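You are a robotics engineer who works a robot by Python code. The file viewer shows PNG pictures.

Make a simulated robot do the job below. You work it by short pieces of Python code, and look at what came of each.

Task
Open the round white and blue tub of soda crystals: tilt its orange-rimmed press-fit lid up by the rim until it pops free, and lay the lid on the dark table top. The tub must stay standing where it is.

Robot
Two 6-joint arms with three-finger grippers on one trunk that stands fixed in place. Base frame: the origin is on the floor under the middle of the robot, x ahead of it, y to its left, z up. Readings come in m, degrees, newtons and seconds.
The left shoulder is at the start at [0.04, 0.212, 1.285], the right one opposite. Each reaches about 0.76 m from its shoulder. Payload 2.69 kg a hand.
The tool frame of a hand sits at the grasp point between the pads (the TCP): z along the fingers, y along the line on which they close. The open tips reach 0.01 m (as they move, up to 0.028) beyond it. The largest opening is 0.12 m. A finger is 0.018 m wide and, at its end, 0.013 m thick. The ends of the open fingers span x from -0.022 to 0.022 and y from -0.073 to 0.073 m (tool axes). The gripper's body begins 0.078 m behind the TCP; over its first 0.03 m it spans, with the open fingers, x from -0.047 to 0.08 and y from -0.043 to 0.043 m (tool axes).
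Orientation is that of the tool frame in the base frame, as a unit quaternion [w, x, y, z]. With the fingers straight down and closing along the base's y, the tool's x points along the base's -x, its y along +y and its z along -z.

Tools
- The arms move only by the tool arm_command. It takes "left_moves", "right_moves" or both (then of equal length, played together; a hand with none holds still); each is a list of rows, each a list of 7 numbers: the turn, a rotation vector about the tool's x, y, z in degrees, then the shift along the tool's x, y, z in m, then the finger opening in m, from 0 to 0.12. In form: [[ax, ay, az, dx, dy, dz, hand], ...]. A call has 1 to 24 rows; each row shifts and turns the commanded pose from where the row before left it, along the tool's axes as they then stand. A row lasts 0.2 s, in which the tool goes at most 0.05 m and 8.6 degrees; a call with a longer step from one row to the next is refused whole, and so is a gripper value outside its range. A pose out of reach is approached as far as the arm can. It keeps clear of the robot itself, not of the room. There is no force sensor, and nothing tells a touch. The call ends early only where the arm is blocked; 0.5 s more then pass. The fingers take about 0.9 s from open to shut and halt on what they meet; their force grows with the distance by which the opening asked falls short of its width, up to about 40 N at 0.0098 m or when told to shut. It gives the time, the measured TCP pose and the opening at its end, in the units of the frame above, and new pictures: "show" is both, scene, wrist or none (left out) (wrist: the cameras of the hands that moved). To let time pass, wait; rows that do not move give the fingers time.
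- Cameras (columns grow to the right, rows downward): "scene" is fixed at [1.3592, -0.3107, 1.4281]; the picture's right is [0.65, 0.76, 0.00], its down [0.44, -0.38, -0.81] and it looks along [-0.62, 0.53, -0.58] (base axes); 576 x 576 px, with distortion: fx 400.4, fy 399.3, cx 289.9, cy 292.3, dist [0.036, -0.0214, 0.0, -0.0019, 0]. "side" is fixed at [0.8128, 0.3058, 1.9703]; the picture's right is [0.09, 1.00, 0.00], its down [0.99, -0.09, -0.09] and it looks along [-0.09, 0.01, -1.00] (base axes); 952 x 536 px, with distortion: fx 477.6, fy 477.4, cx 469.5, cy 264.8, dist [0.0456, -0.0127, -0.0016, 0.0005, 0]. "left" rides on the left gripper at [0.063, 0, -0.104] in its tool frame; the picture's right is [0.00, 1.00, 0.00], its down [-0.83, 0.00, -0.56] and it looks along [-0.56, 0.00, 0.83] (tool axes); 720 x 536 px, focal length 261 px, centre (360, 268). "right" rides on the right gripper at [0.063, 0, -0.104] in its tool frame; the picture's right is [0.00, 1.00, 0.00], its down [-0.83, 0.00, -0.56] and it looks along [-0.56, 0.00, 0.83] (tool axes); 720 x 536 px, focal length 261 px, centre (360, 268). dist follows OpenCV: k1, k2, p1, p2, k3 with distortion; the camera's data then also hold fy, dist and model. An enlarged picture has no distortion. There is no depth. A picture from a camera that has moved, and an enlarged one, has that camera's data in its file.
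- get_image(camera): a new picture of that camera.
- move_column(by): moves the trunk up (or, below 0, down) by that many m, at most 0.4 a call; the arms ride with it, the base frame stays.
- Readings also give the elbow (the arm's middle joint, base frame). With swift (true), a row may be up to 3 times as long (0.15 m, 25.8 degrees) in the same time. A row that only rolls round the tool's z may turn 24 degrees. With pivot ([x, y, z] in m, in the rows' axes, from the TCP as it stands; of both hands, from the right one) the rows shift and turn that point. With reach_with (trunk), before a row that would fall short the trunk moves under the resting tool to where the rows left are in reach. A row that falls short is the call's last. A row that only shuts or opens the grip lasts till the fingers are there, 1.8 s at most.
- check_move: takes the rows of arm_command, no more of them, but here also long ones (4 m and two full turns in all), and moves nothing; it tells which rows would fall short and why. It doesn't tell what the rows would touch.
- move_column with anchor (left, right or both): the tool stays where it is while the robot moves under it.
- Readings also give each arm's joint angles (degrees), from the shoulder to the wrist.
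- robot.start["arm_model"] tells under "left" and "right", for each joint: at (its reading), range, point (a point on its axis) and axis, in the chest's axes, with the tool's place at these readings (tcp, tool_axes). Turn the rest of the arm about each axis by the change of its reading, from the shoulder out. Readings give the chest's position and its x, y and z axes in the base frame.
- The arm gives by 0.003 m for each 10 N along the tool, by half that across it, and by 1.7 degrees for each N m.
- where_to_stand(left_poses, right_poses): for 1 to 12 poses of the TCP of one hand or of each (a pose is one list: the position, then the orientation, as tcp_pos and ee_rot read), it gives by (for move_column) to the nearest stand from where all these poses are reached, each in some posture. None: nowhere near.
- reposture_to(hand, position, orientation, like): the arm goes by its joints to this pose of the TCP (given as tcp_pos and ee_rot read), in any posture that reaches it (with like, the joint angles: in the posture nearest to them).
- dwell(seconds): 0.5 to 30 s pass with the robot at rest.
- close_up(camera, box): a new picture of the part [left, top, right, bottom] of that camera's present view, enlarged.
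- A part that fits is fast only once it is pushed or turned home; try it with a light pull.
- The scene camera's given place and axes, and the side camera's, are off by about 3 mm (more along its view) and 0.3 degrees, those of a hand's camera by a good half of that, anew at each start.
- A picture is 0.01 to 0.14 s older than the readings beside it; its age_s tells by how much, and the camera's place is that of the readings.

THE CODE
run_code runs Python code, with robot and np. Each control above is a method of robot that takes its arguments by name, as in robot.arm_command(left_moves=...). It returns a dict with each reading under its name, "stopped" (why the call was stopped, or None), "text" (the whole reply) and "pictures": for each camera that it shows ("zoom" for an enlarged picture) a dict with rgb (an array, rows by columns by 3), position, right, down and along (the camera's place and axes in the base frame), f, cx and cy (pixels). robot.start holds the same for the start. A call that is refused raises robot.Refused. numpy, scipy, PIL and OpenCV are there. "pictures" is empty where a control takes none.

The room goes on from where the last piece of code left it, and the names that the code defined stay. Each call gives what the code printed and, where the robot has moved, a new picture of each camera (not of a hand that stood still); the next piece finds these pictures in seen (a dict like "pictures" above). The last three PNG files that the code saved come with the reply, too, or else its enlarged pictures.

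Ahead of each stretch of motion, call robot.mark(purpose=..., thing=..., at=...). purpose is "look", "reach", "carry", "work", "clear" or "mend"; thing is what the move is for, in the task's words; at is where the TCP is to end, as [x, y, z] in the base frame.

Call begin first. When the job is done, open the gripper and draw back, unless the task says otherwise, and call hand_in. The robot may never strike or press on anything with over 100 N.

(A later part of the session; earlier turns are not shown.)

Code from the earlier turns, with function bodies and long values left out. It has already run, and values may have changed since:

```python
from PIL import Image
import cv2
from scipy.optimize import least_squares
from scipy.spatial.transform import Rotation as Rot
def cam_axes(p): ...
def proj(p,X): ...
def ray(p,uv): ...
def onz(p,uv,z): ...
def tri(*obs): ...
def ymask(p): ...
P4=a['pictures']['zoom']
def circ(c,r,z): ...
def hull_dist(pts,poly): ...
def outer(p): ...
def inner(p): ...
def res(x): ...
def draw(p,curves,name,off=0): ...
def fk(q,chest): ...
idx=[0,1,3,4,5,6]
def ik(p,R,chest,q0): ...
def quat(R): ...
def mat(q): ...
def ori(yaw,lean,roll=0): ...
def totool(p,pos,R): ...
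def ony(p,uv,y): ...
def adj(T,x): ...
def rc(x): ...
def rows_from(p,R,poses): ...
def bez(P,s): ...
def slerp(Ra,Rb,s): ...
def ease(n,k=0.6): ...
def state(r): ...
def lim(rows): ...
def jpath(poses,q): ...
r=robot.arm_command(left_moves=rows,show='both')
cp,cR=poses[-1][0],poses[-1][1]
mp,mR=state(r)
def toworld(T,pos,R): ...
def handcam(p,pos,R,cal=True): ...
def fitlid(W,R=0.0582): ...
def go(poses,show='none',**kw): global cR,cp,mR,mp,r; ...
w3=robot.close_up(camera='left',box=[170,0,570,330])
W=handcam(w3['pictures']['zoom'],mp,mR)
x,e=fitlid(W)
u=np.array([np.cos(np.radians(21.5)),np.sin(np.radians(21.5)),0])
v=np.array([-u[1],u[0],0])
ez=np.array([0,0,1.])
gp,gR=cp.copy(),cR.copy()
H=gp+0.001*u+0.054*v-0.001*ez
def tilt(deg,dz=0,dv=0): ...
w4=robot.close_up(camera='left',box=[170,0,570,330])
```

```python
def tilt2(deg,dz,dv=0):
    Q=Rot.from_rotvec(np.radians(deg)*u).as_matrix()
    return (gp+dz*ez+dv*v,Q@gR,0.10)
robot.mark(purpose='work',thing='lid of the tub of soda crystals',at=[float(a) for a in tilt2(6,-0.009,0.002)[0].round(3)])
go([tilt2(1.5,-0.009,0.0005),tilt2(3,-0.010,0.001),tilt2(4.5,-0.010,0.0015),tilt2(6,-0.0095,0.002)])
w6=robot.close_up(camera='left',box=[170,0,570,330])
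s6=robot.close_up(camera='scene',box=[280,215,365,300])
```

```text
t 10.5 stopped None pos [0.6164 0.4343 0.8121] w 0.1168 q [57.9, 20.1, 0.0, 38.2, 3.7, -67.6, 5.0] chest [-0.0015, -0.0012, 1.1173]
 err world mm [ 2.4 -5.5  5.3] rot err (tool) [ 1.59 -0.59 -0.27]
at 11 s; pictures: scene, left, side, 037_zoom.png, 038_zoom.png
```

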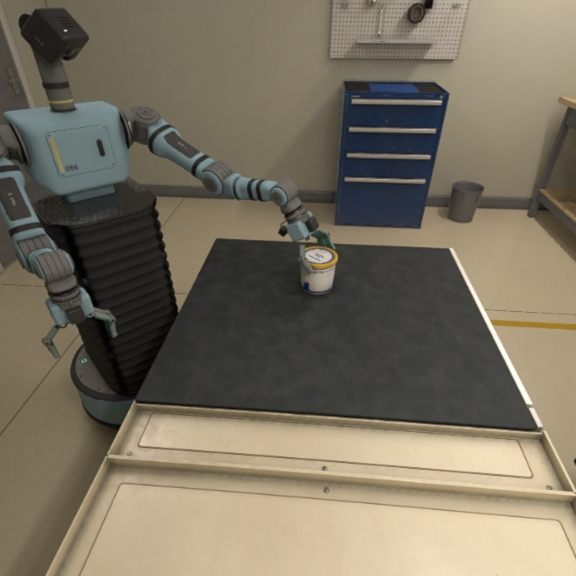

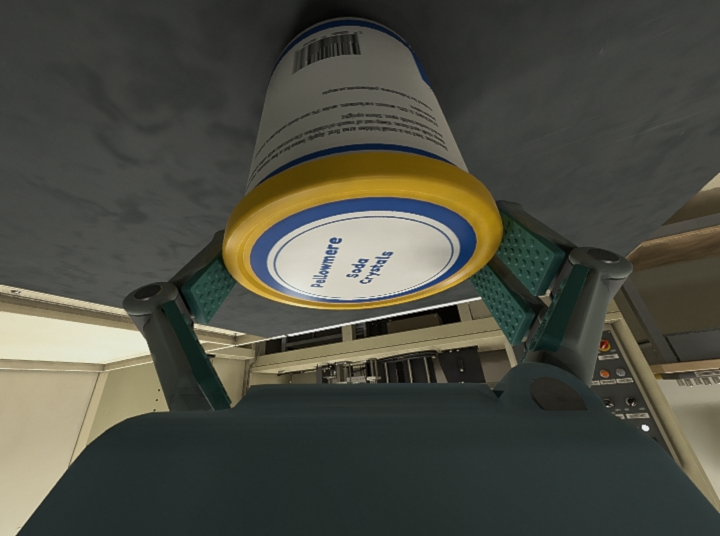

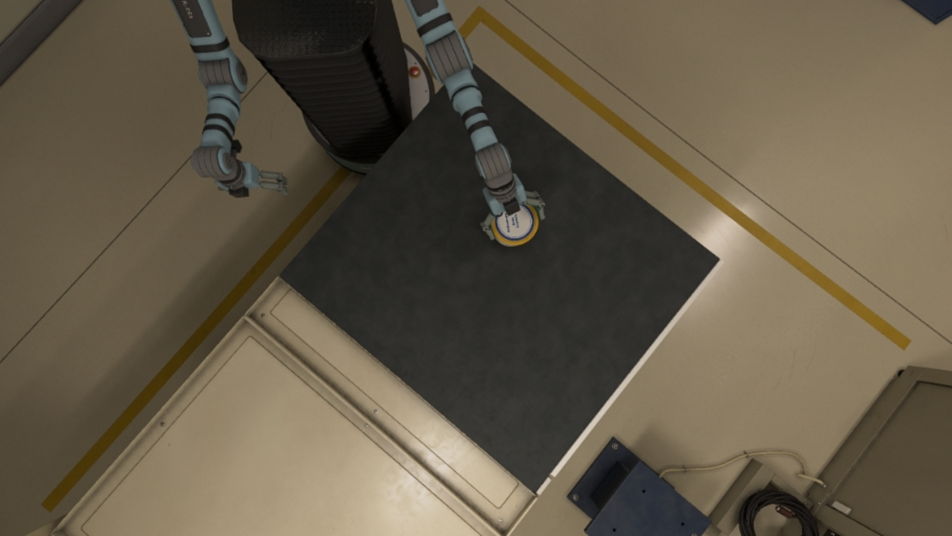

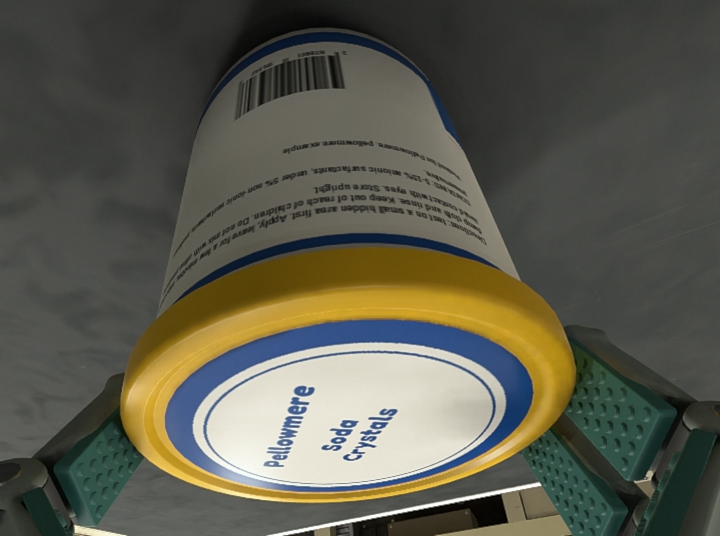

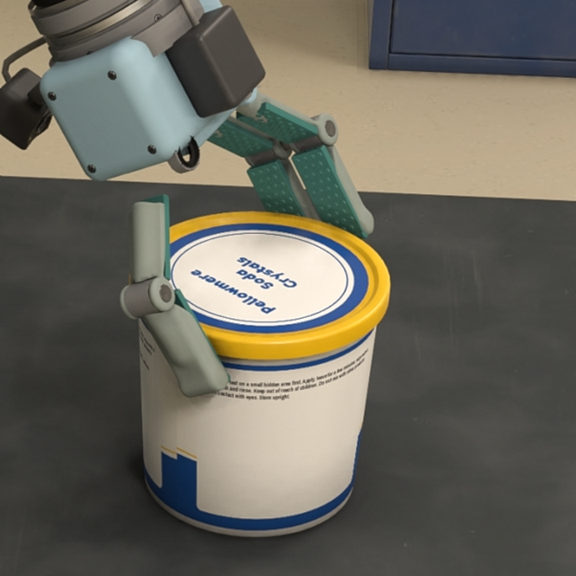

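```python
print(r['text'])
robot.mark(purpose='work',thing='lid of the tub of soda crystals',at=[float(a) for a in tilt2(11,-0.0075,0.002)[0].round(3)])
go([tilt2(7.2,-0.0085,0.002),tilt2(8.5,-0.008,0.002),tilt2(9.8,-0.0075,0.002),tilt2(11,-0.0075,0.002)])
print(r['text'])
w7=robot.close_up(camera='left',box=[170,0,570,330])
s7=robot.close_up(camera='scene',box=[280,215,365,300])
```

```text
time: 10.5
left_tcp_pos: [0.6164, 0.4343, 0.8121]
left_ee_rot: [0.252, -0.165, 0.95, 0.085]
left_gripper_width: 0.1168
left_joint angles: [57.9, 20.1, 0.0, 38.2, 3.7, -67.6, 5.0]
left_elbow: [0.2876, 0.3131, 0.9945]
right_tcp_pos: [0.4547, -0.2133, 0.742]
right_ee_rot: [0.001, -0.001, 1.0, 0.002]
right_gripper_width: 0.1201
right_joint angles: [33.5, 0.0, 0.0, 80.7, 0.0, -114.3, 0.0]
right_elbow: [0.2243, -0.2122, 0.89]
left joints allow a turn about the tool's z of: [170.0, -160.0]
trunk travel left (down, up): [-0.241, 0.256]
chest position: [-0.0015, -0.0012, 1.1173]
chest axes: [[1.0, -0.0002, 0.0012], [0.0002, 1.0, 0.0019], [-0.0012, -0.0019, 1.0]]
t 11.6 stopped None pos [0.6167 0.4351 0.8136] w 0.1168 q [59.2, 18.4, 0.0, 36.6, -2.1, -67.8, 5.9] chest [-0.0011, -0.0015, 1.1173]
 err world mm [ 2.7 -4.7  4.8] rot err (tool) [ 2.06 -0.37 -1.18]
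time: 11.6
left_tcp_pos: [0.6167, 0.4351, 0.8136]
left_ee_rot: [0.243, -0.16, 0.949, 0.12]
left_gripper_width: 0.1168
left_joint angles: [59.2, 18.4, 0.0, 36.6, -2.1, -67.8, 5.9]
left_elbow: [0.2937, 0.3047, 1.0016]
right_tcp_pos: [0.4549, -0.2135, 0.7418]
right_ee_rot: [0.0, -0.001, 1.0, 0.002]
right_gripper_width: 0.1201
right_joint angles: [33.5, 0.0, 0.0, 80.8, 0.0, -114.3, 0.0]
right_elbow: [0.2243, -0.2122, 0.89]
left joints allow a turn about the tool's z of: [170.0, -160.0]
trunk travel left (down, up): [-0.241, 0.256]
chest position: [-0.0011, -0.0015, 1.1173]
chest axes: [[1.0, -0.0003, 0.0009], [0.0003, 1.0, 0.0022], [-0.0009, -0.0022, 1.0]]
at 12 s; pictures: scene, left, side, 041_zoom.png, 042_zoom.png
```

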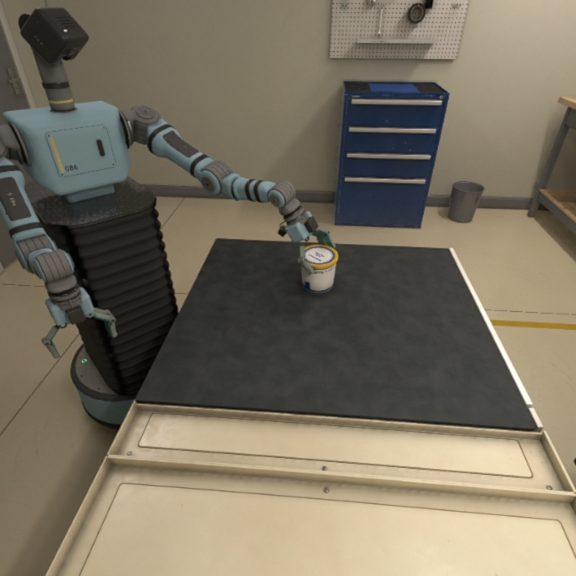

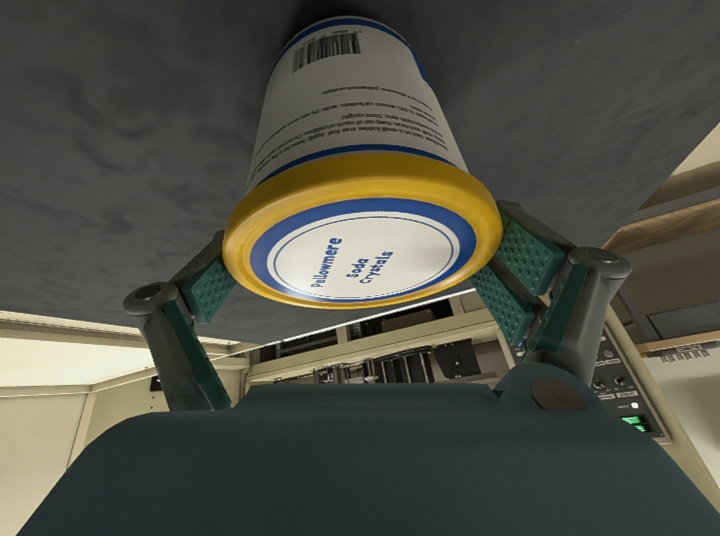

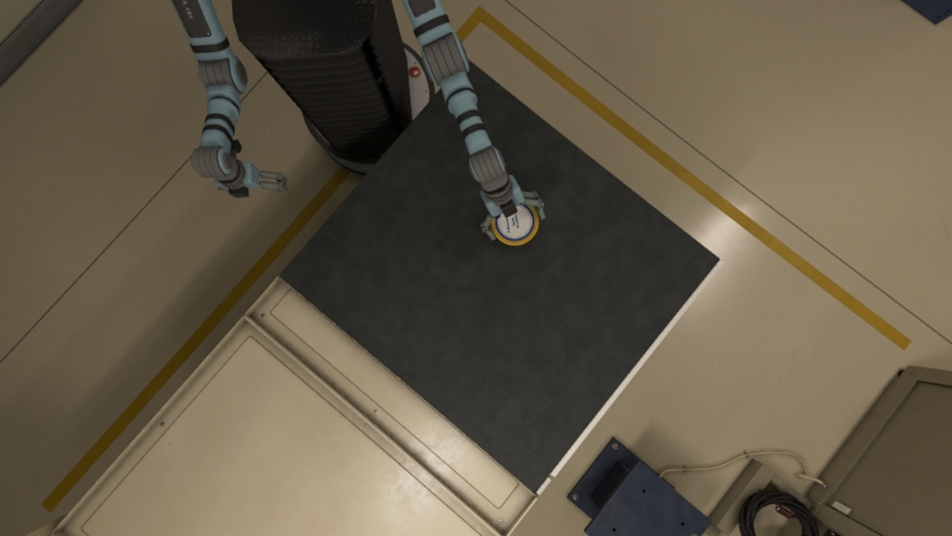

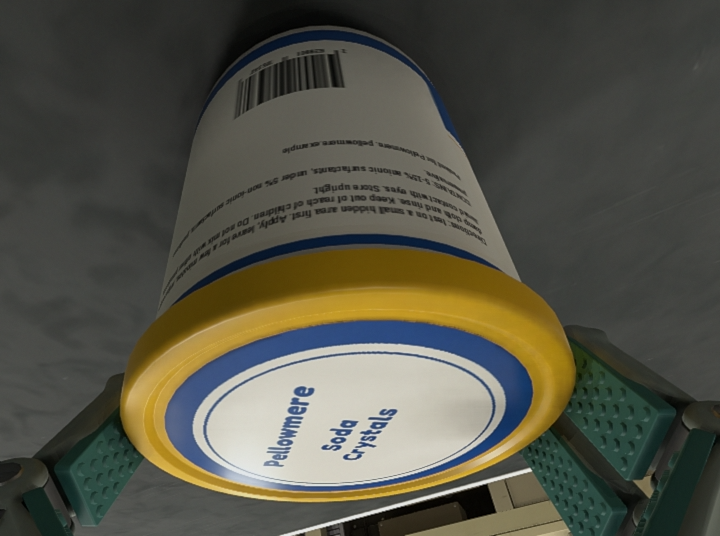

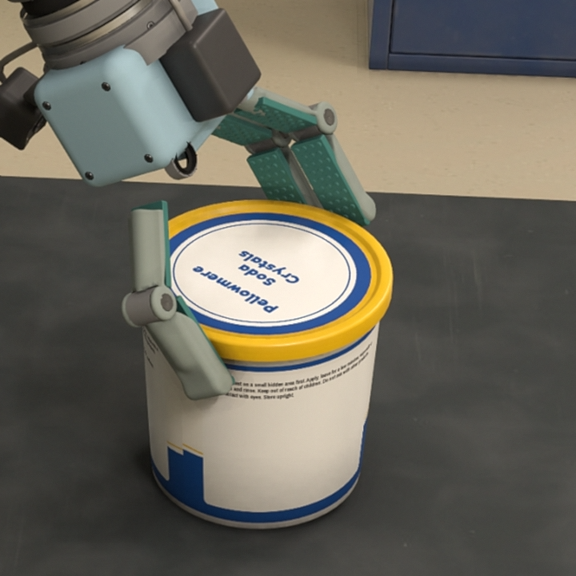

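```python
def g(z): return cv2.cvtColor(z['pictures']['zoom']['rgb'].astype(np.uint8),cv2.COLOR_RGB2GRAY)
def flow(a,b,pts):
    A,B=g(a),g(b)
    def n(I):
        I=I.astype(np.float32);m=cv2.GaussianBlur(I,(0,0),12);return np.clip(128+200*(I-m)/(m+10),0,255).astype(np.uint8)
    p=np.array(pts,np.float32)[:,None]
    q,st,_=cv2.calcOpticalFlowPyrLK(n(A),n(B),p,None,winSize=(41,31),maxLevel=2)
    return (q-p)[:,0].round(2)
print('3->4 tub',flow(w3,w4,[(310,75),(330,135),(240,205),(350,195),(460,215)]).tolist(),'lid',flow(w3,w4,[(290,410),(370,420),(200,400),(490,390)]).tolist())
print('6->7 tub',flow(w6,w7,[(290,85),(320,152),(225,225),(340,215),(450,228)]).tolist(),'lid',flow(w6,w7,[(290,425),(370,432),(195,410),(490,400)]).tolist())
e1=robot.close_up(camera='scene',box=[296,240,344,288])
e2=robot.close_up(camera='left',box=[400,120,560,280])
e3=robot.close_up(camera='left',box=[170,140,330,300])
```

```text
3->4 tub [[0.1899999976158142, -0.2199999988079071], [0.14000000059604645, -0.10999999940395355], [0.14000000059604645, -0.07000000029802322], [0.10999999940395355, -0.05000000074505806], [0.12999999523162842, -0.07000000029802322]] lid [[0.14000000059604645, -0.10999999940395355], [0.11999999731779099, -0.18000000715255737], [0.1599999964237213, -0.05000000074505806], [0.05000000074505806, -0.17000000178813934]]
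6->7 tub [[-0.49000000953674316, -1.0800000429153442], [-0.2800000011920929, -0.27000001072883606], [-0.33000001311302185, 0.3499999940395355], [0.0, 0.47999998927116394], [0.25, 0.44999998807907104]] lid [[-0.14000000059604645, 0.20000000298023224], [-0.1599999964237213, -0.09000000357627869], [-0.07000000029802322, 0.4399999976158142], [-0.25999999046325684, 0.07000000029802322]]
at 12 s; pictures: 044_zoom.png, 045_zoom.png, 046_zoom.png
```

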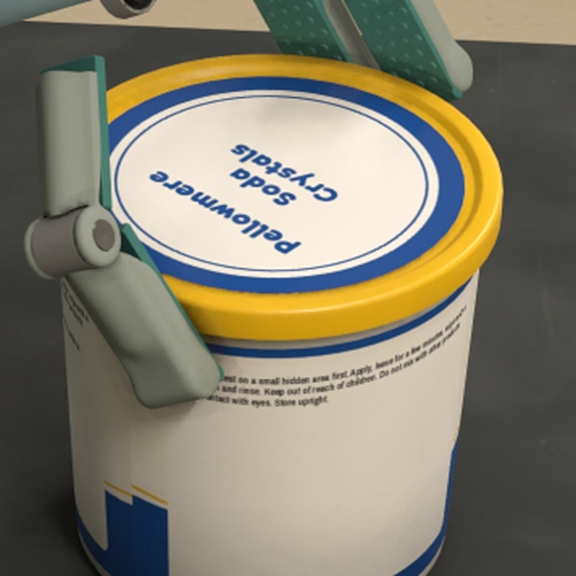

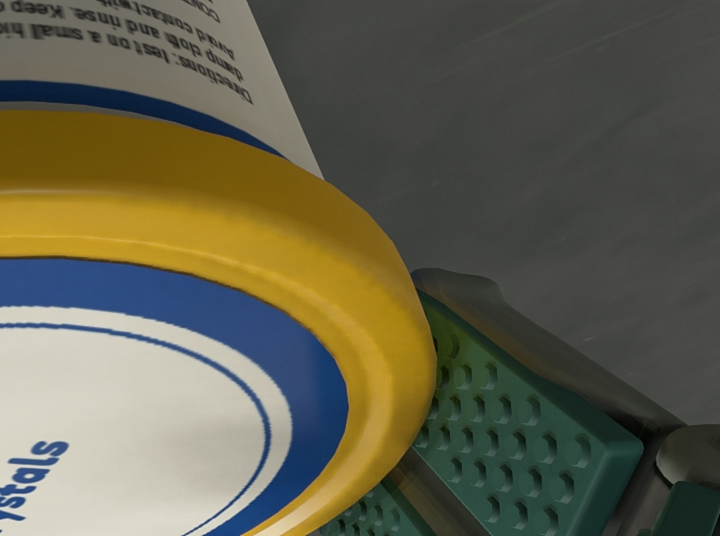

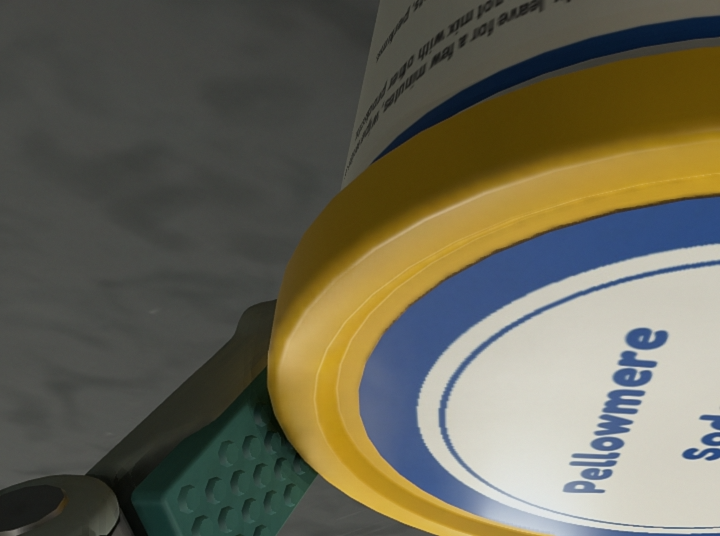

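```python
def rep():
    e=mp-cp;rv=np.degrees(Rot.from_matrix(mR@cR.T).as_rotvec());rl=np.degrees(Rot.from_matrix(mR@gR.T).as_rotvec())
    print('  err u,v,z mm',np.round([e@u*1e3,e@v*1e3,e[2]*1e3],1),'roll err',round(rv@u,2),'roll',round(rl@u,2),'pos rel',np.round([(mp-gp)@u*1e3,(mp-gp)@v*1e3,(mp-gp)[2]*1e3],1),'chest z axis',r['chest axes'][2])
robot.mark(purpose='work',thing='lid of the tub of soda crystals',at=[float(a) for a in tilt2(0,-0.014,-0.002)[0].round(3)])
go([tilt2(8.5,-0.007,0.002),tilt2(6,-0.008,0.002),tilt2(4,-0.011,0.0015),tilt2(2.5,-0.0135,0.0),tilt2(1.2,-0.014,-0.001),tilt2(0,-0.014,-0.002)]);rep()
w8=robot.close_up(camera='left',box=[170,0,570,330])
s8=robot.close_up(camera='scene',box=[280,215,365,300])
```

```text
t 13.1 stopped None pos [0.615  0.4403 0.8097] w 0.1168 q [58.6, 21.0, 0.0, 36.2, 6.1, -66.7, 4.2] chest [-0.0018, -0.0002, 1.1175]
 err world mm [-0.5  4.2  7.4] rot err (tool) [-1.92 -0.18  1.61]
  err u,v,z mm [1.1 4.1 7.4] roll err 2.47 roll 2.47 pos rel [ 1.1  2.1 -6.6] chest z axis [-0.0026, -0.0002, 1.0]
at 13 s; pictures: scene, left, side, 048_zoom.png, 049_zoom.png
```

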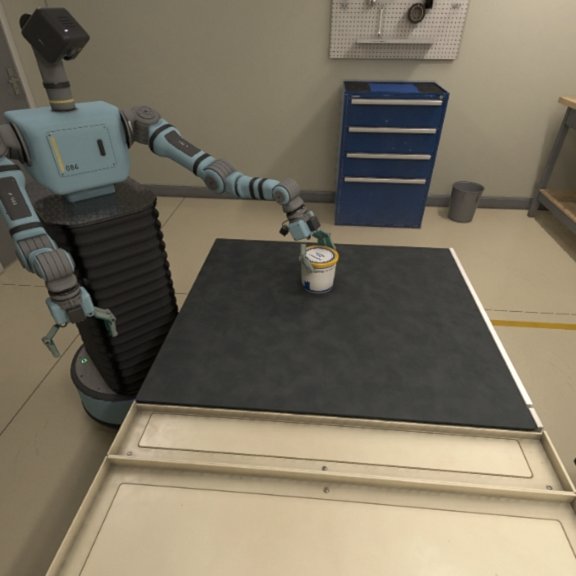

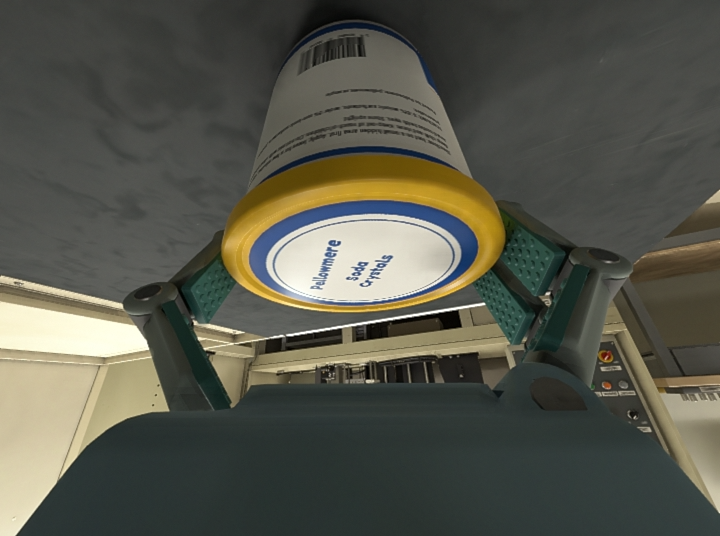

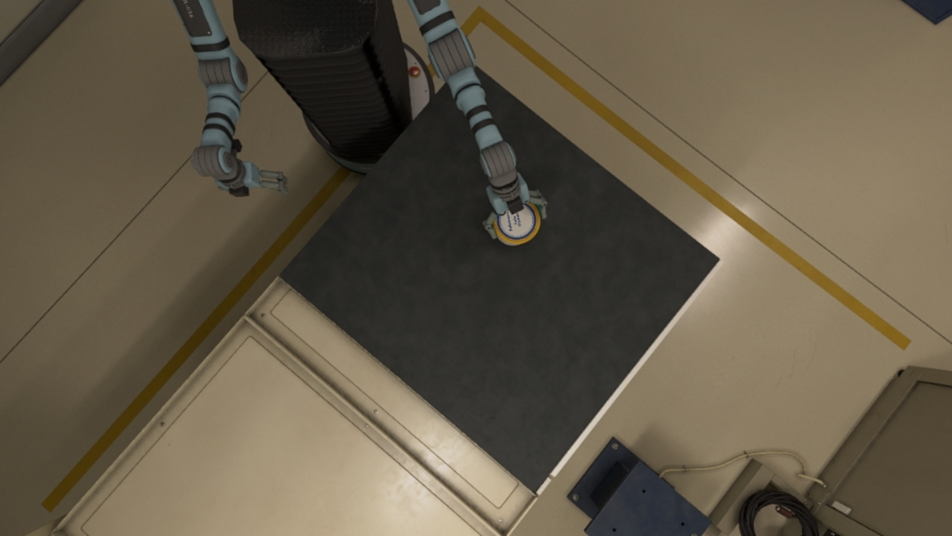

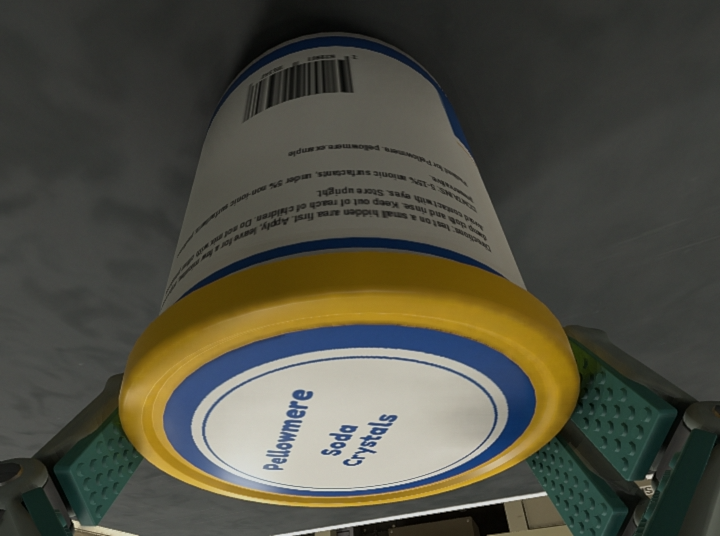

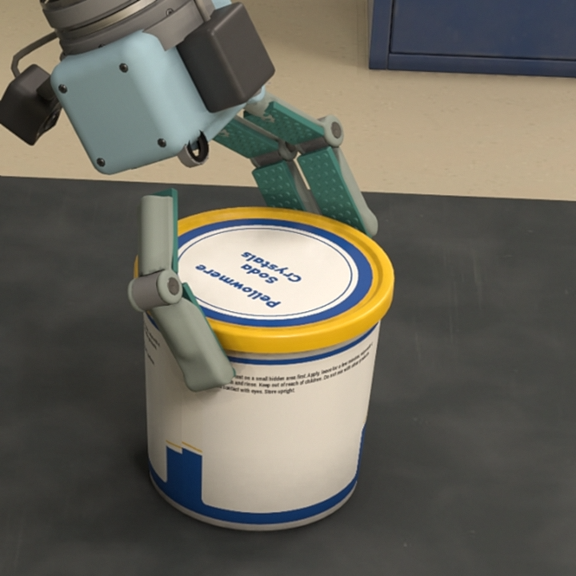

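```python
h1=robot.close_up(camera='scene',box=[268,195,340,267])
Hs=h1['pictures']['zoom']
# offset of the scene camera's world against the hand's world (from the lid)
off=np.array([0.6143-0.6160,0.4378-0.4375,0.8122-0.8185])
def tool2w(X): return mp+np.array(X)@mR.T+off
def box(x0,x1,y0,y1,z0,z1):
    return [(tool2w([[x0,y,z0],[x1,y,z0],[x1,y,z1],[x0,y,z1]]),(255,0,0) if y==y0 else (0,255,0)) for y in (y0,y1)]
cur=box(0.05,0.08,-0.015,0.015,-0.125,-0.095)+[(tool2w([[-.009,-.0584,.012],[.009,-.0584,.012],[.009,-.0584,-.035],[-.009,-.0584,-.035]]),(255,255,0)),(tool2w([[0.063,0,-0.104],[0.0635,0,-0.104],[0.063,0,-0.1045]]),(255,255,255))]
draw(Hs,cur,'a.png')
h2=robot.close_up(camera='scene',box=[20,265,140,385])
Image.fromarray(h2['pictures']['zoom']['rgb'].astype(np.uint8)).save('b.png')
h3=robot.close_up(camera='side',box=[190,130,300,210])
Hr=h3['pictures']['zoom']
rp=np.array(r['right_tcp_pos']);rR=mat(r['right_ee_rot'])
def tr(X): return rp+np.array(X)@rR.T+off
cur=[(tr([[0.05,y,-0.125],[0.08,y,-0.125],[0.08,y,-0.095],[0.05,y,-0.095]]),c_) for y,c_ in((-0.015,(255,0,0)),(0.015,(0,255,0)))]+[(tr([[-.022,.06,.01],[.022,.06,.01],[.022,.06,-.037],[-.022,.06,-.037]]),(255,255,0))]
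draw(Hr,cur,'c.png')
# tub foot from the scene view taken at the start
bp=np.array([(114,445),(130,470),(160,492),(200,507),(240,514),(275,515),(320,511),(360,499),(390,478),(405,452)],float)
f=least_squares(lambda x:hull_dist(bp,proj(P4,circ((0.6143,0.4378),x[0],x[1]))),[0.048,0.70],x_scale=.001);print(f.x,f.fun.round(1),'tub height',0.8122-f.x[1])
```

```text
[0.04948932 0.70203464] [ 1.8  1.7  1.3  0.1 -0.8 -1.4 -0.4  0.6 -0.4 -2.6] tub height 0.11016535606738642
at 13 s; pictures: a.png, b.png, c.png
```

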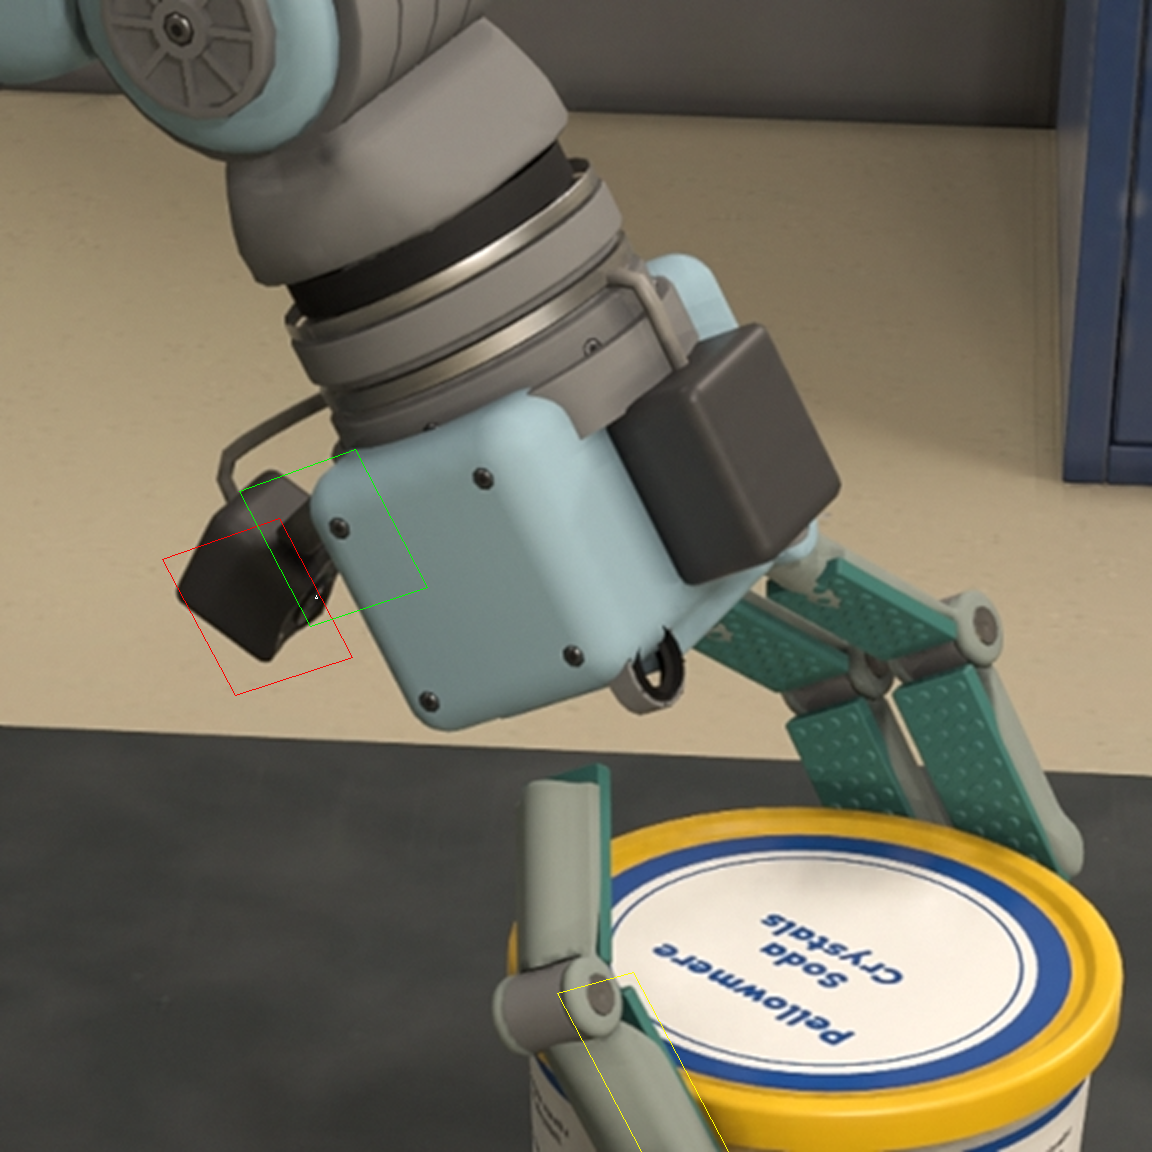

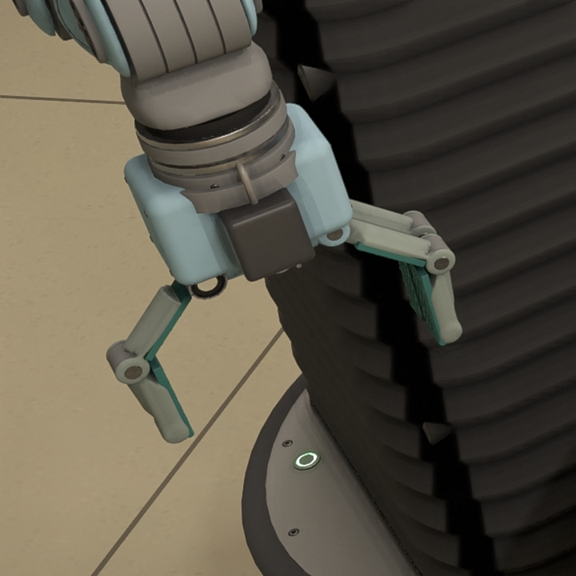

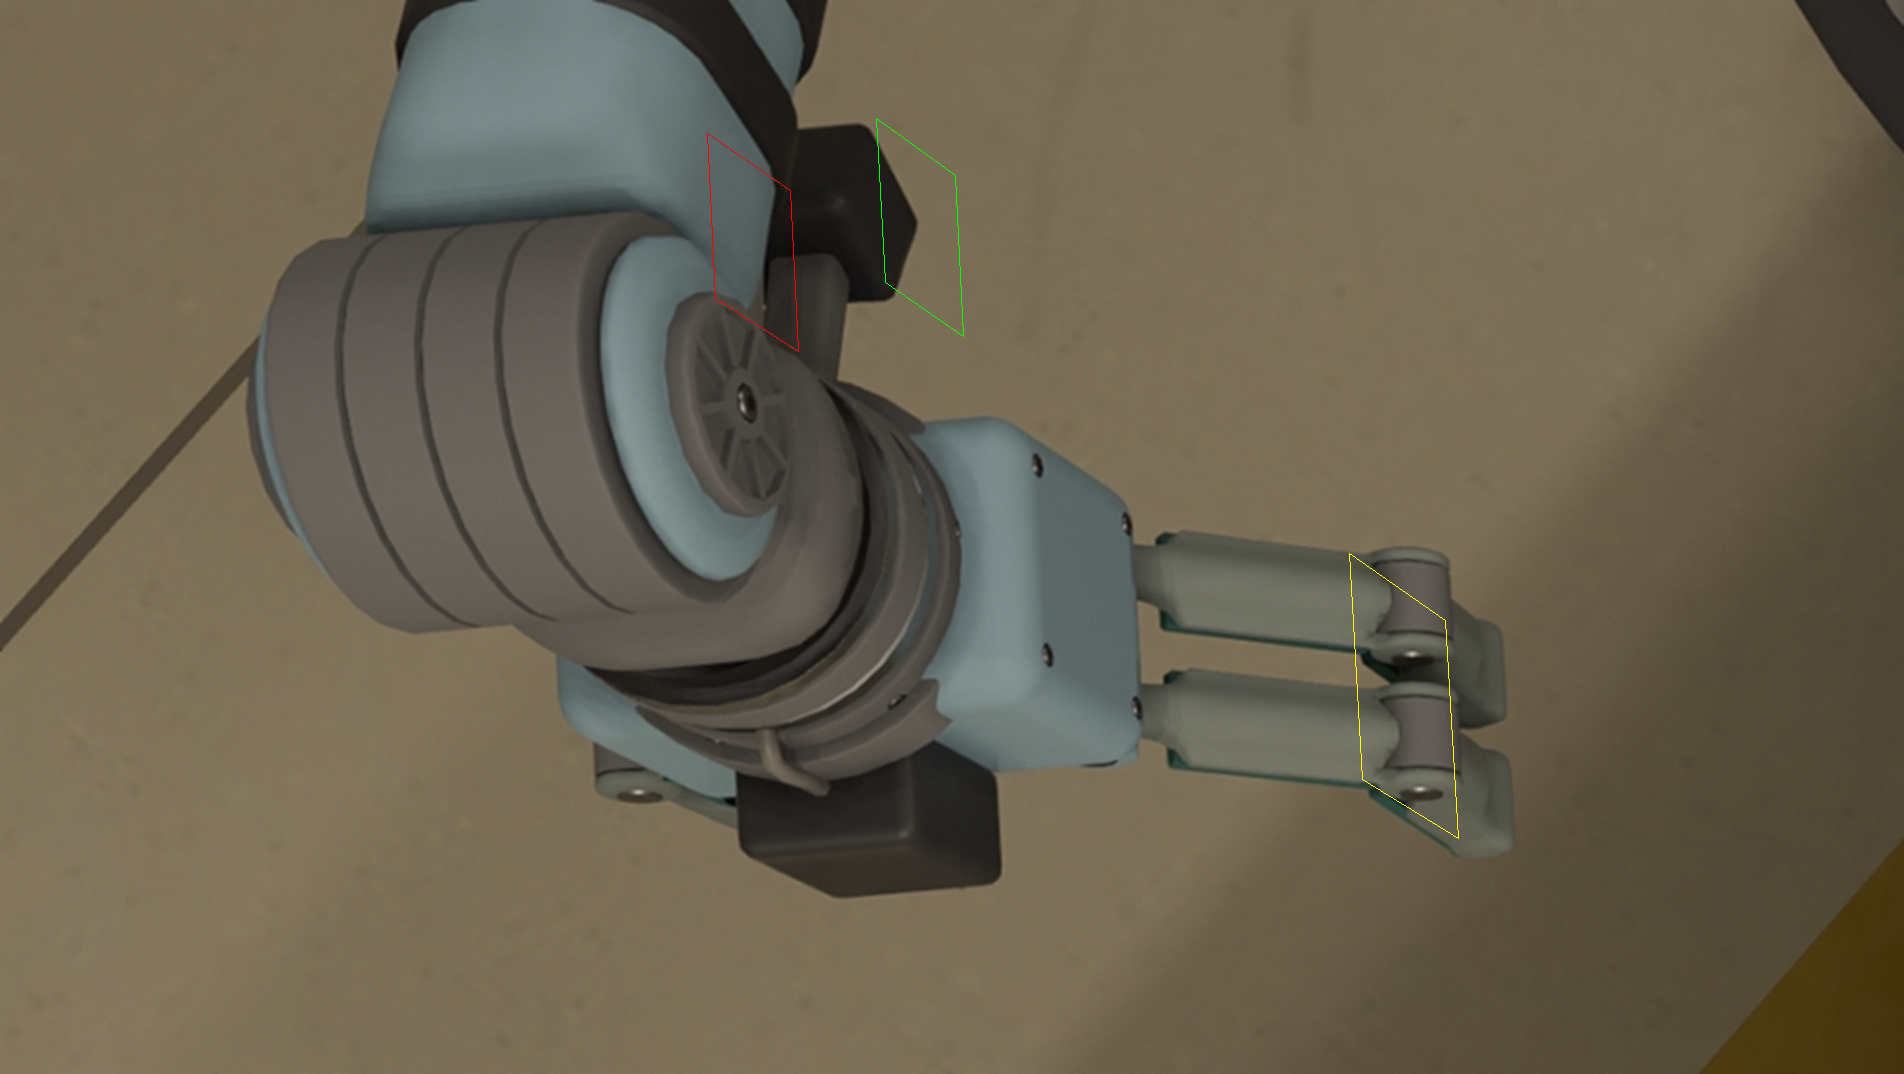

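```python
ch=np.array([-0.0007,0.0007,1.1183])
for yaw in (0,10,15,21.5,28,35,45):
    q=np.array(r['left_joint angles']);out=[]
    for s in np.linspace(0,1,13):
        yw=21.5+(yaw-21.5)*s;uu=np.array([np.cos(np.radians(yw)),np.sin(np.radians(yw)),0])
        p=np.array([0.6155,0.4395,0.812-0.026*s])-uu*0.045*np.sin(np.pi*s)
        q,e=ik(p,ori(yw,30+54*s),ch,q);out.append(np.r_[q[idx].round(0),round(e,3)])
    q2,e=ik(p,ori(yw,72,3),ch,q)
    print(yaw);print(np.array(out)[[0,3,6,8,9,10,11,12]]);print(' pried',q2[idx].round(0),e.round(4))
```

```text
0
[[  58.   22.   37.    9.  -67.    4.    0.]
 [  34.   27.   72.   17.  -65.    8.    0.]
 [  20.   31.   80.   23.  -46.    8.    0.]
 [  17.   31.   75.   30.  -29.   -1.    0.]
 [  18.   31.   70.   42.  -21.  -13.    0.]
 [  20.   30.   62.   69.  -14.  -43.    0.]
 [  24.   28.   52.  113.  -15.  -90.    0.]
 [  32.   27.   35.  141.  -26. -122.    0.]]
 pried [ 28.  29.  51.  78. -20. -60.] 0.0
10
[[  58.   22.   37.    9.  -67.    4.    0.]
 [  34.   26.   73.   14.  -66.   11.    0.]
 [  21.   28.   82.   13.  -48.   16.    0.]
 [  18.   27.   78.   12.  -32.   16.    0.]
 [  18.   27.   74.   12.  -23.   14.    0.]
 [  19.   26.   67.   15.  -14.   10.    0.]
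 [  22.   25.   59.   46.   -4.  -24.    0.]
 [  27.   23.   46.  162.  -10. -142.    0.]]
 pried [  26.   21.   55.  164.    8. -149.] 0.026
15
[[  58.   22.   37.    9.  -67.    4.    0.]
 [  34.   25.   73.   12.  -66.   13.    0.]
 [  21.   26.   82.    9.  -50.   19.    0.]
 [  18.   25.   79.    4.  -34.   22.    0.]
 [  18.   24.   75.    0.  -26.   24.    0.]
 [  19.   23.   69.   -5.  -17.   28.    0.]
 [  22.   22.   60.  -22.   -7.   44.    0.]
 [  26.   21.   49. -152.   -6.  172.    0.]]
 pried [  27.   24.   55. -153.   12.  172.] 0.0137
21.5
[[  58.   22.   37.    9.  -67.    4.    0.]
 [  34.   24.   73.   10.  -66.   15.    0.]
 [  22.   24.   83.    3.  -51.   23.    0.]
 [  19.   22.   80.   -5.  -37.   29.    0.]
 [  19.   21.   75.  -12.  -30.   34.    0.]
 [  20.   20.   69.  -22.  -21.   43.    0.]
 [  23.   19.   61.  -46.  -14.   65.    0.]
 [  27.   18.   50. -102.  -11.  120.    0.]]
 pried [ 27.  20.  61. -19. -21.  35.] 0.0
28
[[ 58.  22.  37.   9. -67.   4.   0.]
 [ 35.  23.  73.   8. -67.  17.   0.]
 [ 23.  22.  82.  -2. -53.  27.   0.]
 [ 20.  20.  79. -14. -40.  35.   0.]
 [ 20.  18.  75. -22. -33.  42.   0.]
 [ 22.  17.  69. -35. -26.  53.   0.]
 [ 24.  16.  60. -56. -20.  74.   0.]
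 [ 28.  15.  49. -92. -18. 108.   0.]]
 pried [ 28.  17.  60. -34. -26.  49.] 0.0
35
[[ 58.  22.  37.   9. -67.   4.   0.]
 [ 35.  23.  73.   6. -67.  18.   0.]
 [ 24.  19.  82.  -8. -55.  30.   0.]
 [ 22.  16.  78. -22. -43.  41.   0.]
 [ 22.  15.  73. -32. -37.  49.   0.]
 [ 24.  14.  67. -45. -31.  61.   0.]
 [ 27.  13.  58. -65. -27.  80.   0.]
 [ 31.  12.  45. -92. -27. 107.   0.]]
 pried [ 31.  13.  56. -47. -32.  60.] 0.0
45
[[ 58.  22.  37.   9. -67.   4.   0.]
 [ 36.  21.  72.   3. -68.  21.   0.]
 [ 26.  16.  80. -15. -57.  35.   0.]
 [ 25.  12.  75. -33. -47.  48.   0.]
 [ 26.  11.  69. -44. -43.  58.   0.]
 [ 28.  10.  61. -58. -39.  71.   0.]
 [ 32.   9.  50. -76. -37.  89.   0.]
 [ 40.   8.  31. -98. -39. 113.   0.]]
 pried [ 37.   9.  47. -62. -41.  74.] 0.0
at 13 s; pictures: none, as the robot has not moved
```

```python
W=handcam(w8['pictures']['zoom'],mp,mR);x,e=fitlid(W,0.0584);print(x.round(4),e)
T0=np.array([x[0],x[1],0.]);ZT=0.8185;ZB=ZT-0.0085;ZTAB=ZT-0.110
YAW=35
u2=np.array([np.cos(np.radians(YAW)),np.sin(np.radians(YAW)),0]);v2=np.array([-u2[1],u2[0],0])
Rp=ori(YAW,85,-3)
edge=np.array([-0.022,0.0538,-0.025])
pp=T0+0.002*u2;pp[2]=ZB-0.002-(Rp@edge)[2]
pp=pp-v2*((Rp@np.array([-0.009,0,0]))@v2)
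print('pry pose',pp.round(4),'camera over table',(pp+Rp@np.array([0.08,0.015,-0.108]))[2]-ZTAB)
rel=mp.copy()
Rl=tilt2(2.3,0)[1]
poses=[(rel+0.0005*ez,Rl,0.10),(rel+0.0005*ez,Rl,0.12),(rel+0.0005*ez,Rl,0.12)]
N=13
for s in ease(N,0.5):
    p_=bez([rel,rel-0.05*u+0.035*ez,pp-0.085*u2+0.012*ez,pp],s)
    poses.append((p_,slerp(Rl,Rp,np.interp(s,[0,0.08,0.9,1],[0,0.02,1,1])),0.12))
rows=rows_from(cp,cR,poses);print(lim(rows))
def clear(p_,R_):
    g_=np.array([[a,b,c_] for b,xs in((-0.06,np.linspace(-.009,.009,3)),(0.06,np.linspace(-.022,.022,7))) for a in xs for c_ in np.linspace(-0.037,0.011,25)])
    X=p_+g_@R_.T;rr=np.linalg.norm(X[:,:2]-T0[:2],axis=1)
    dl=np.hypot(np.maximum(rr-0.0584,0),np.maximum(np.maximum(X[:,2]-ZT,ZB-X[:,2]),0))
    return round(dl.min(),4),round((p_+R_@np.array([0.08,0.015,-0.1]))[2]-ZTAB,3)
q=np.array(r['left_joint angles'])
for p_,R_,_ in poses:
    q,e=ik(p_,R_,ch,q);print(p_.round(3),q[idx].round(0),round(e,4),clear(p_,R_))
print(robot.check_move(left_moves=rows)['text'])
```

```text
[0.617  0.4406 0.8182 0.0082 0.0494 0.0009] 0.666794658092747
pry pose [0.6189 0.4414 0.7868] camera over table 0.007282044221428752
(np.float64(6.52), np.float64(0.0129))
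[0.615 0.44  0.81 ] [ 58.  21.  37.   6. -67.   5.] 0.0 (np.float64(0.0013), np.float64(0.149))
[0.615 0.44  0.81 ] [ 58.  21.  37.   6. -67.   5.] 0.0 (np.float64(0.0013), np.float64(0.149))
[0.615 0.44  0.81 ] [ 58.  21.  37.   6. -67.   5.] 0.0 (np.float64(0.0013), np.float64(0.149))
[0.609 0.438 0.814] [ 55.  21.  45.   7. -71.   6.] 0.0 (np.float64(0.0012), np.float64(0.151))
[0.601 0.434 0.818] [ 49.  22.  55.   7. -74.   9.] 0.0 (np.float64(0.0015), np.float64(0.151))
[0.593 0.43  0.821] [ 42.  22.  67.   6. -74.  13.] 0.0 (np.float64(0.003), np.float64(0.143))
[0.585 0.425 0.823] [ 36.  22.  75.   4. -72.  18.] 0.0 (np.float64(0.0057), np.float64(0.132))
[0.578 0.421 0.821] [ 30.  21.  82.  -1. -67.  23.] 0.0 (np.float64(0.0089), np.float64(0.118))
[0.574 0.417 0.818] [ 26.  20.  85.  -7. -61.  28.] 0.0 (np.float64(0.0109), np.float64(0.1))
[0.573 0.415 0.813] [ 22.  18.  85. -15. -53.  34.] 0.0 (np.float64(0.0107), np.float64(0.081))
[0.576 0.415 0.807] [ 20.  16.  82. -25. -45.  43.] 0.0 (np.float64(0.01), np.float64(0.062))
[0.581 0.417 0.801] [ 20.  14.  76. -39. -37.  55.] 0.0 (np.float64(0.0073), np.float64(0.043))
[0.589 0.422 0.796] [ 22.  13.  68. -58. -30.  74.] 0.0 (np.float64(0.005), np.float64(0.026))
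[0.599 0.428 0.792] [ 25.  12.  56. -82. -28.  98.] 0.0 (np.float64(0.0031), np.float64(0.013))
[0.61  0.435 0.789] [ 29.  12.  49. -91. -27. 108.] 0.0 (np.float64(0.0037), np.float64(0.008))
[0.619 0.441 0.787] [ 33.  12.  41. -98. -27. 116.] 0.0 (np.float64(0.0044), np.float64(0.007))
every row is in reach
at 13 s; pictures: scene, side
```

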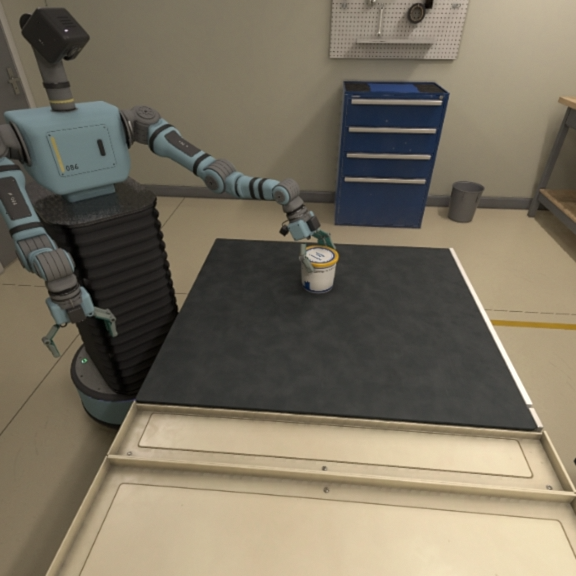

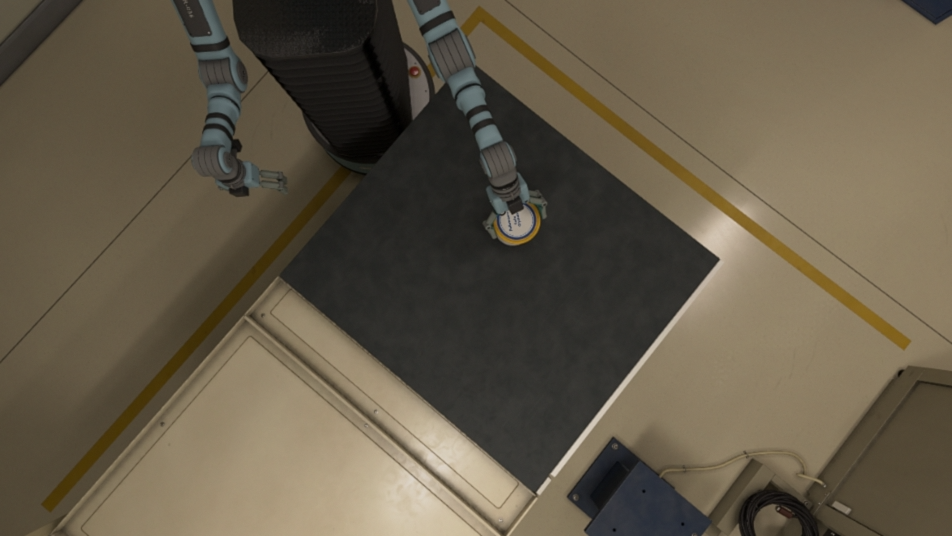

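```python
Rp=ori(YAW,83,-3)
pp=T0+0.002*u2;pp[2]=ZB-0.0015-(Rp@edge)[2]
pp=pp-v2*((Rp@np.array([-0.009,0,0]))@v2)
poses=[(rel+0.0005*ez,Rl,0.10),(rel+0.0005*ez,Rl,0.12),(rel+0.0005*ez,Rl,0.12)]
pe=pp-0.02*u2+0.001*ez
for s in ease(11,0.5):
    p_=bez([rel,rel-0.05*u+0.035*ez,pp-0.075*u2+0.008*ez,pe],s)
    poses.append((p_,slerp(Rl,Rp,np.interp(s,[0,0.08,1],[0,0.03,1])),0.12))
rows=rows_from(cp,cR,poses);print(lim(rows),[clear(a,b) for a,b,_ in poses])
ck=robot.check_move(left_moves=rows)['text'];print(ck)
assert 'every row' in ck and lim(rows)[0]<8.5
robot.mark(purpose='mend',thing='lid of the tub of soda crystals',at=[float(a) for a in pe.round(3)])
go(poses)
s9=robot.close_up(camera='scene',box=[260,215,360,315])
w9=robot.close_up(camera='left',box=[150,60,570,380])
```

```text
(np.float64(6.57), np.float64(0.0112)) [(np.float64(0.0013), np.float64(0.149)), (np.float64(0.0013), np.float64(0.149)), (np.float64(0.0013), np.float64(0.149)), (np.float64(0.0012), np.float64(0.151)), (np.float64(0.0017), np.float64(0.148)), (np.float64(0.0041), np.float64(0.139)), (np.float64(0.0073), np.float64(0.125)), (np.float64(0.0091), np.float64(0.108)), (np.float64(0.0091), np.float64(0.087)), (np.float64(0.0076), np.float64(0.066)), (np.float64(0.0064), np.float64(0.047)), (np.float64(0.0046), np.float64(0.031)), (np.float64(0.0047), np.float64(0.019)), (np.float64(0.0054), np.float64(0.011))]
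every row is in reach
t 16.6 stopped None pos [0.604  0.4298 0.7872] w 0.1199 q [26.4, 12.0, 0.0, 55.4, -78.2, -27.4, 95.8] chest [-0.0001, -0.0002, 1.1178]
 err world mm [ 1.4 -0.1 -0.3] rot err (tool) [ 0.1   0.18 -0.09]
at 17 s; pictures: scene, left, side, 058_zoom.png, 059_zoom.png
```

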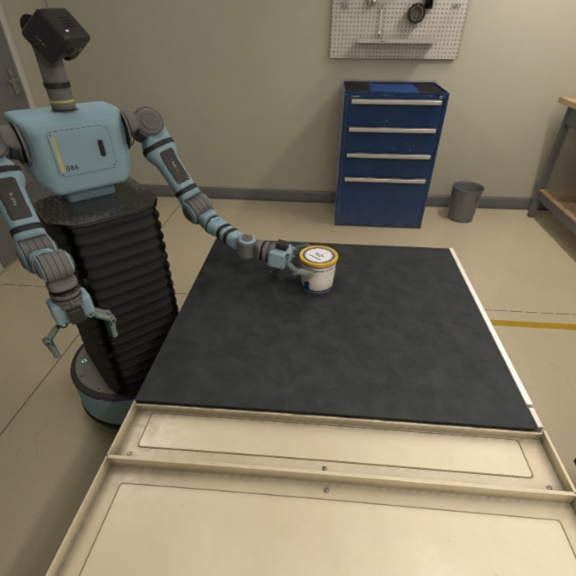

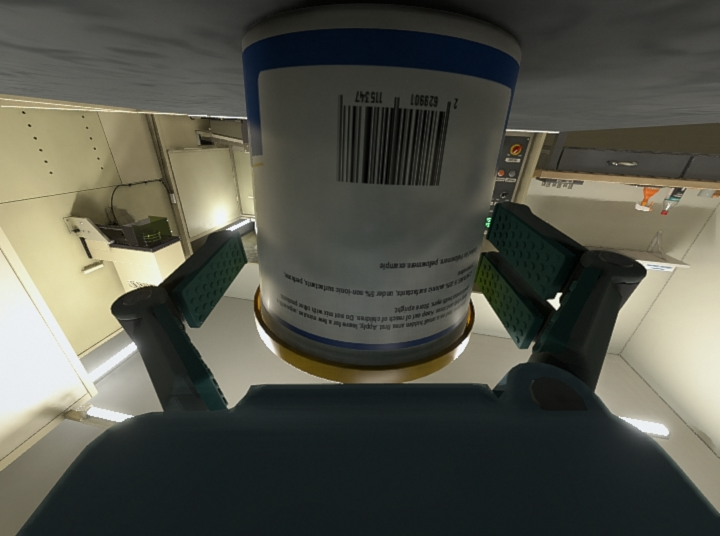

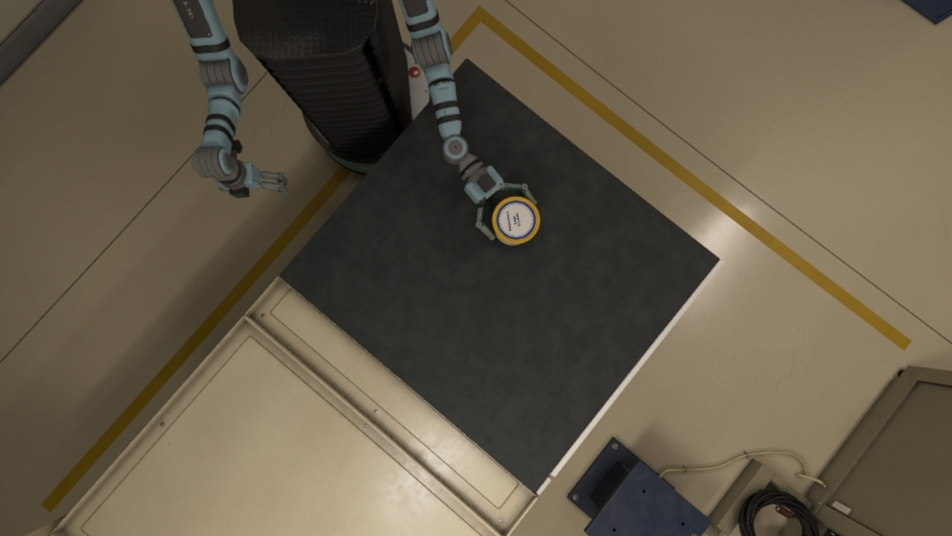

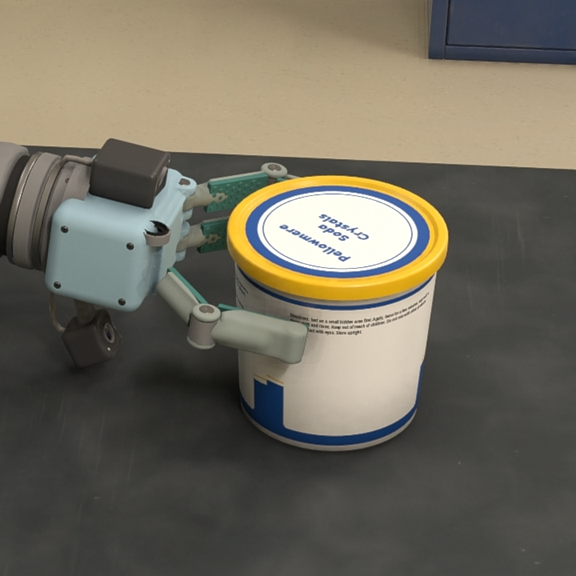

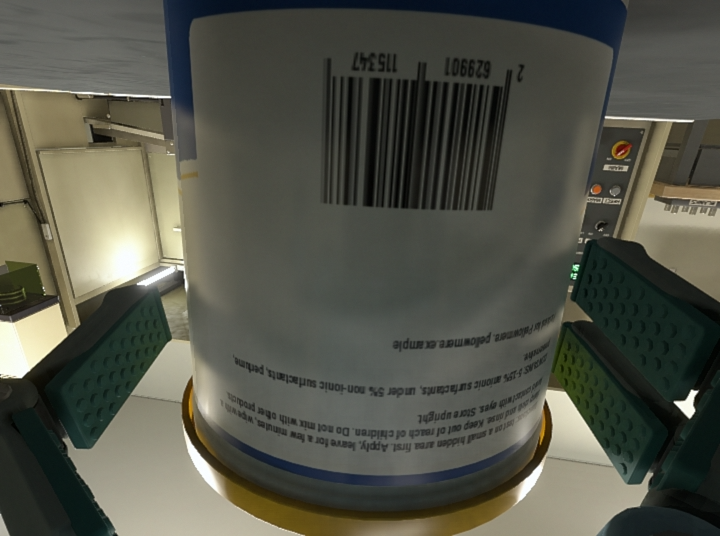

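```python
W9=handcam(w9['pictures']['zoom'],mp,mR)
cur=[(circ(T0,.0584,ZB),(0,255,0)),(circ(T0,.0584,ZT-0.0015),(255,0,0)),(circ(T0,.054,ZB),(0,255,255)),(circ(T0,.052,ZB-0.04),(0,255,255)),
 (mp+np.array([[-.022,.06,.0105],[-.004,.06,.0105],[-.004,.06,-.0366],[-.022,.06,-.0366]])@mR.T,(255,255,0))]
draw(W9,cur,'a.png')
Wf=handcam(seen['left'],mp,mR)
draw(Wf,[(circ(T0,.049,ZTAB),(255,0,0)),(circ(T0,.0584,ZB),(0,255,0))],'b.png')
y1=robot.close_up(camera='left',box=[410,240,570,380]);Image.fromarray(y1['pictures']['zoom']['rgb'].astype(np.uint8)).save('c.png')
```

```text
at 17 s; pictures: a.png, b.png, c.png
```

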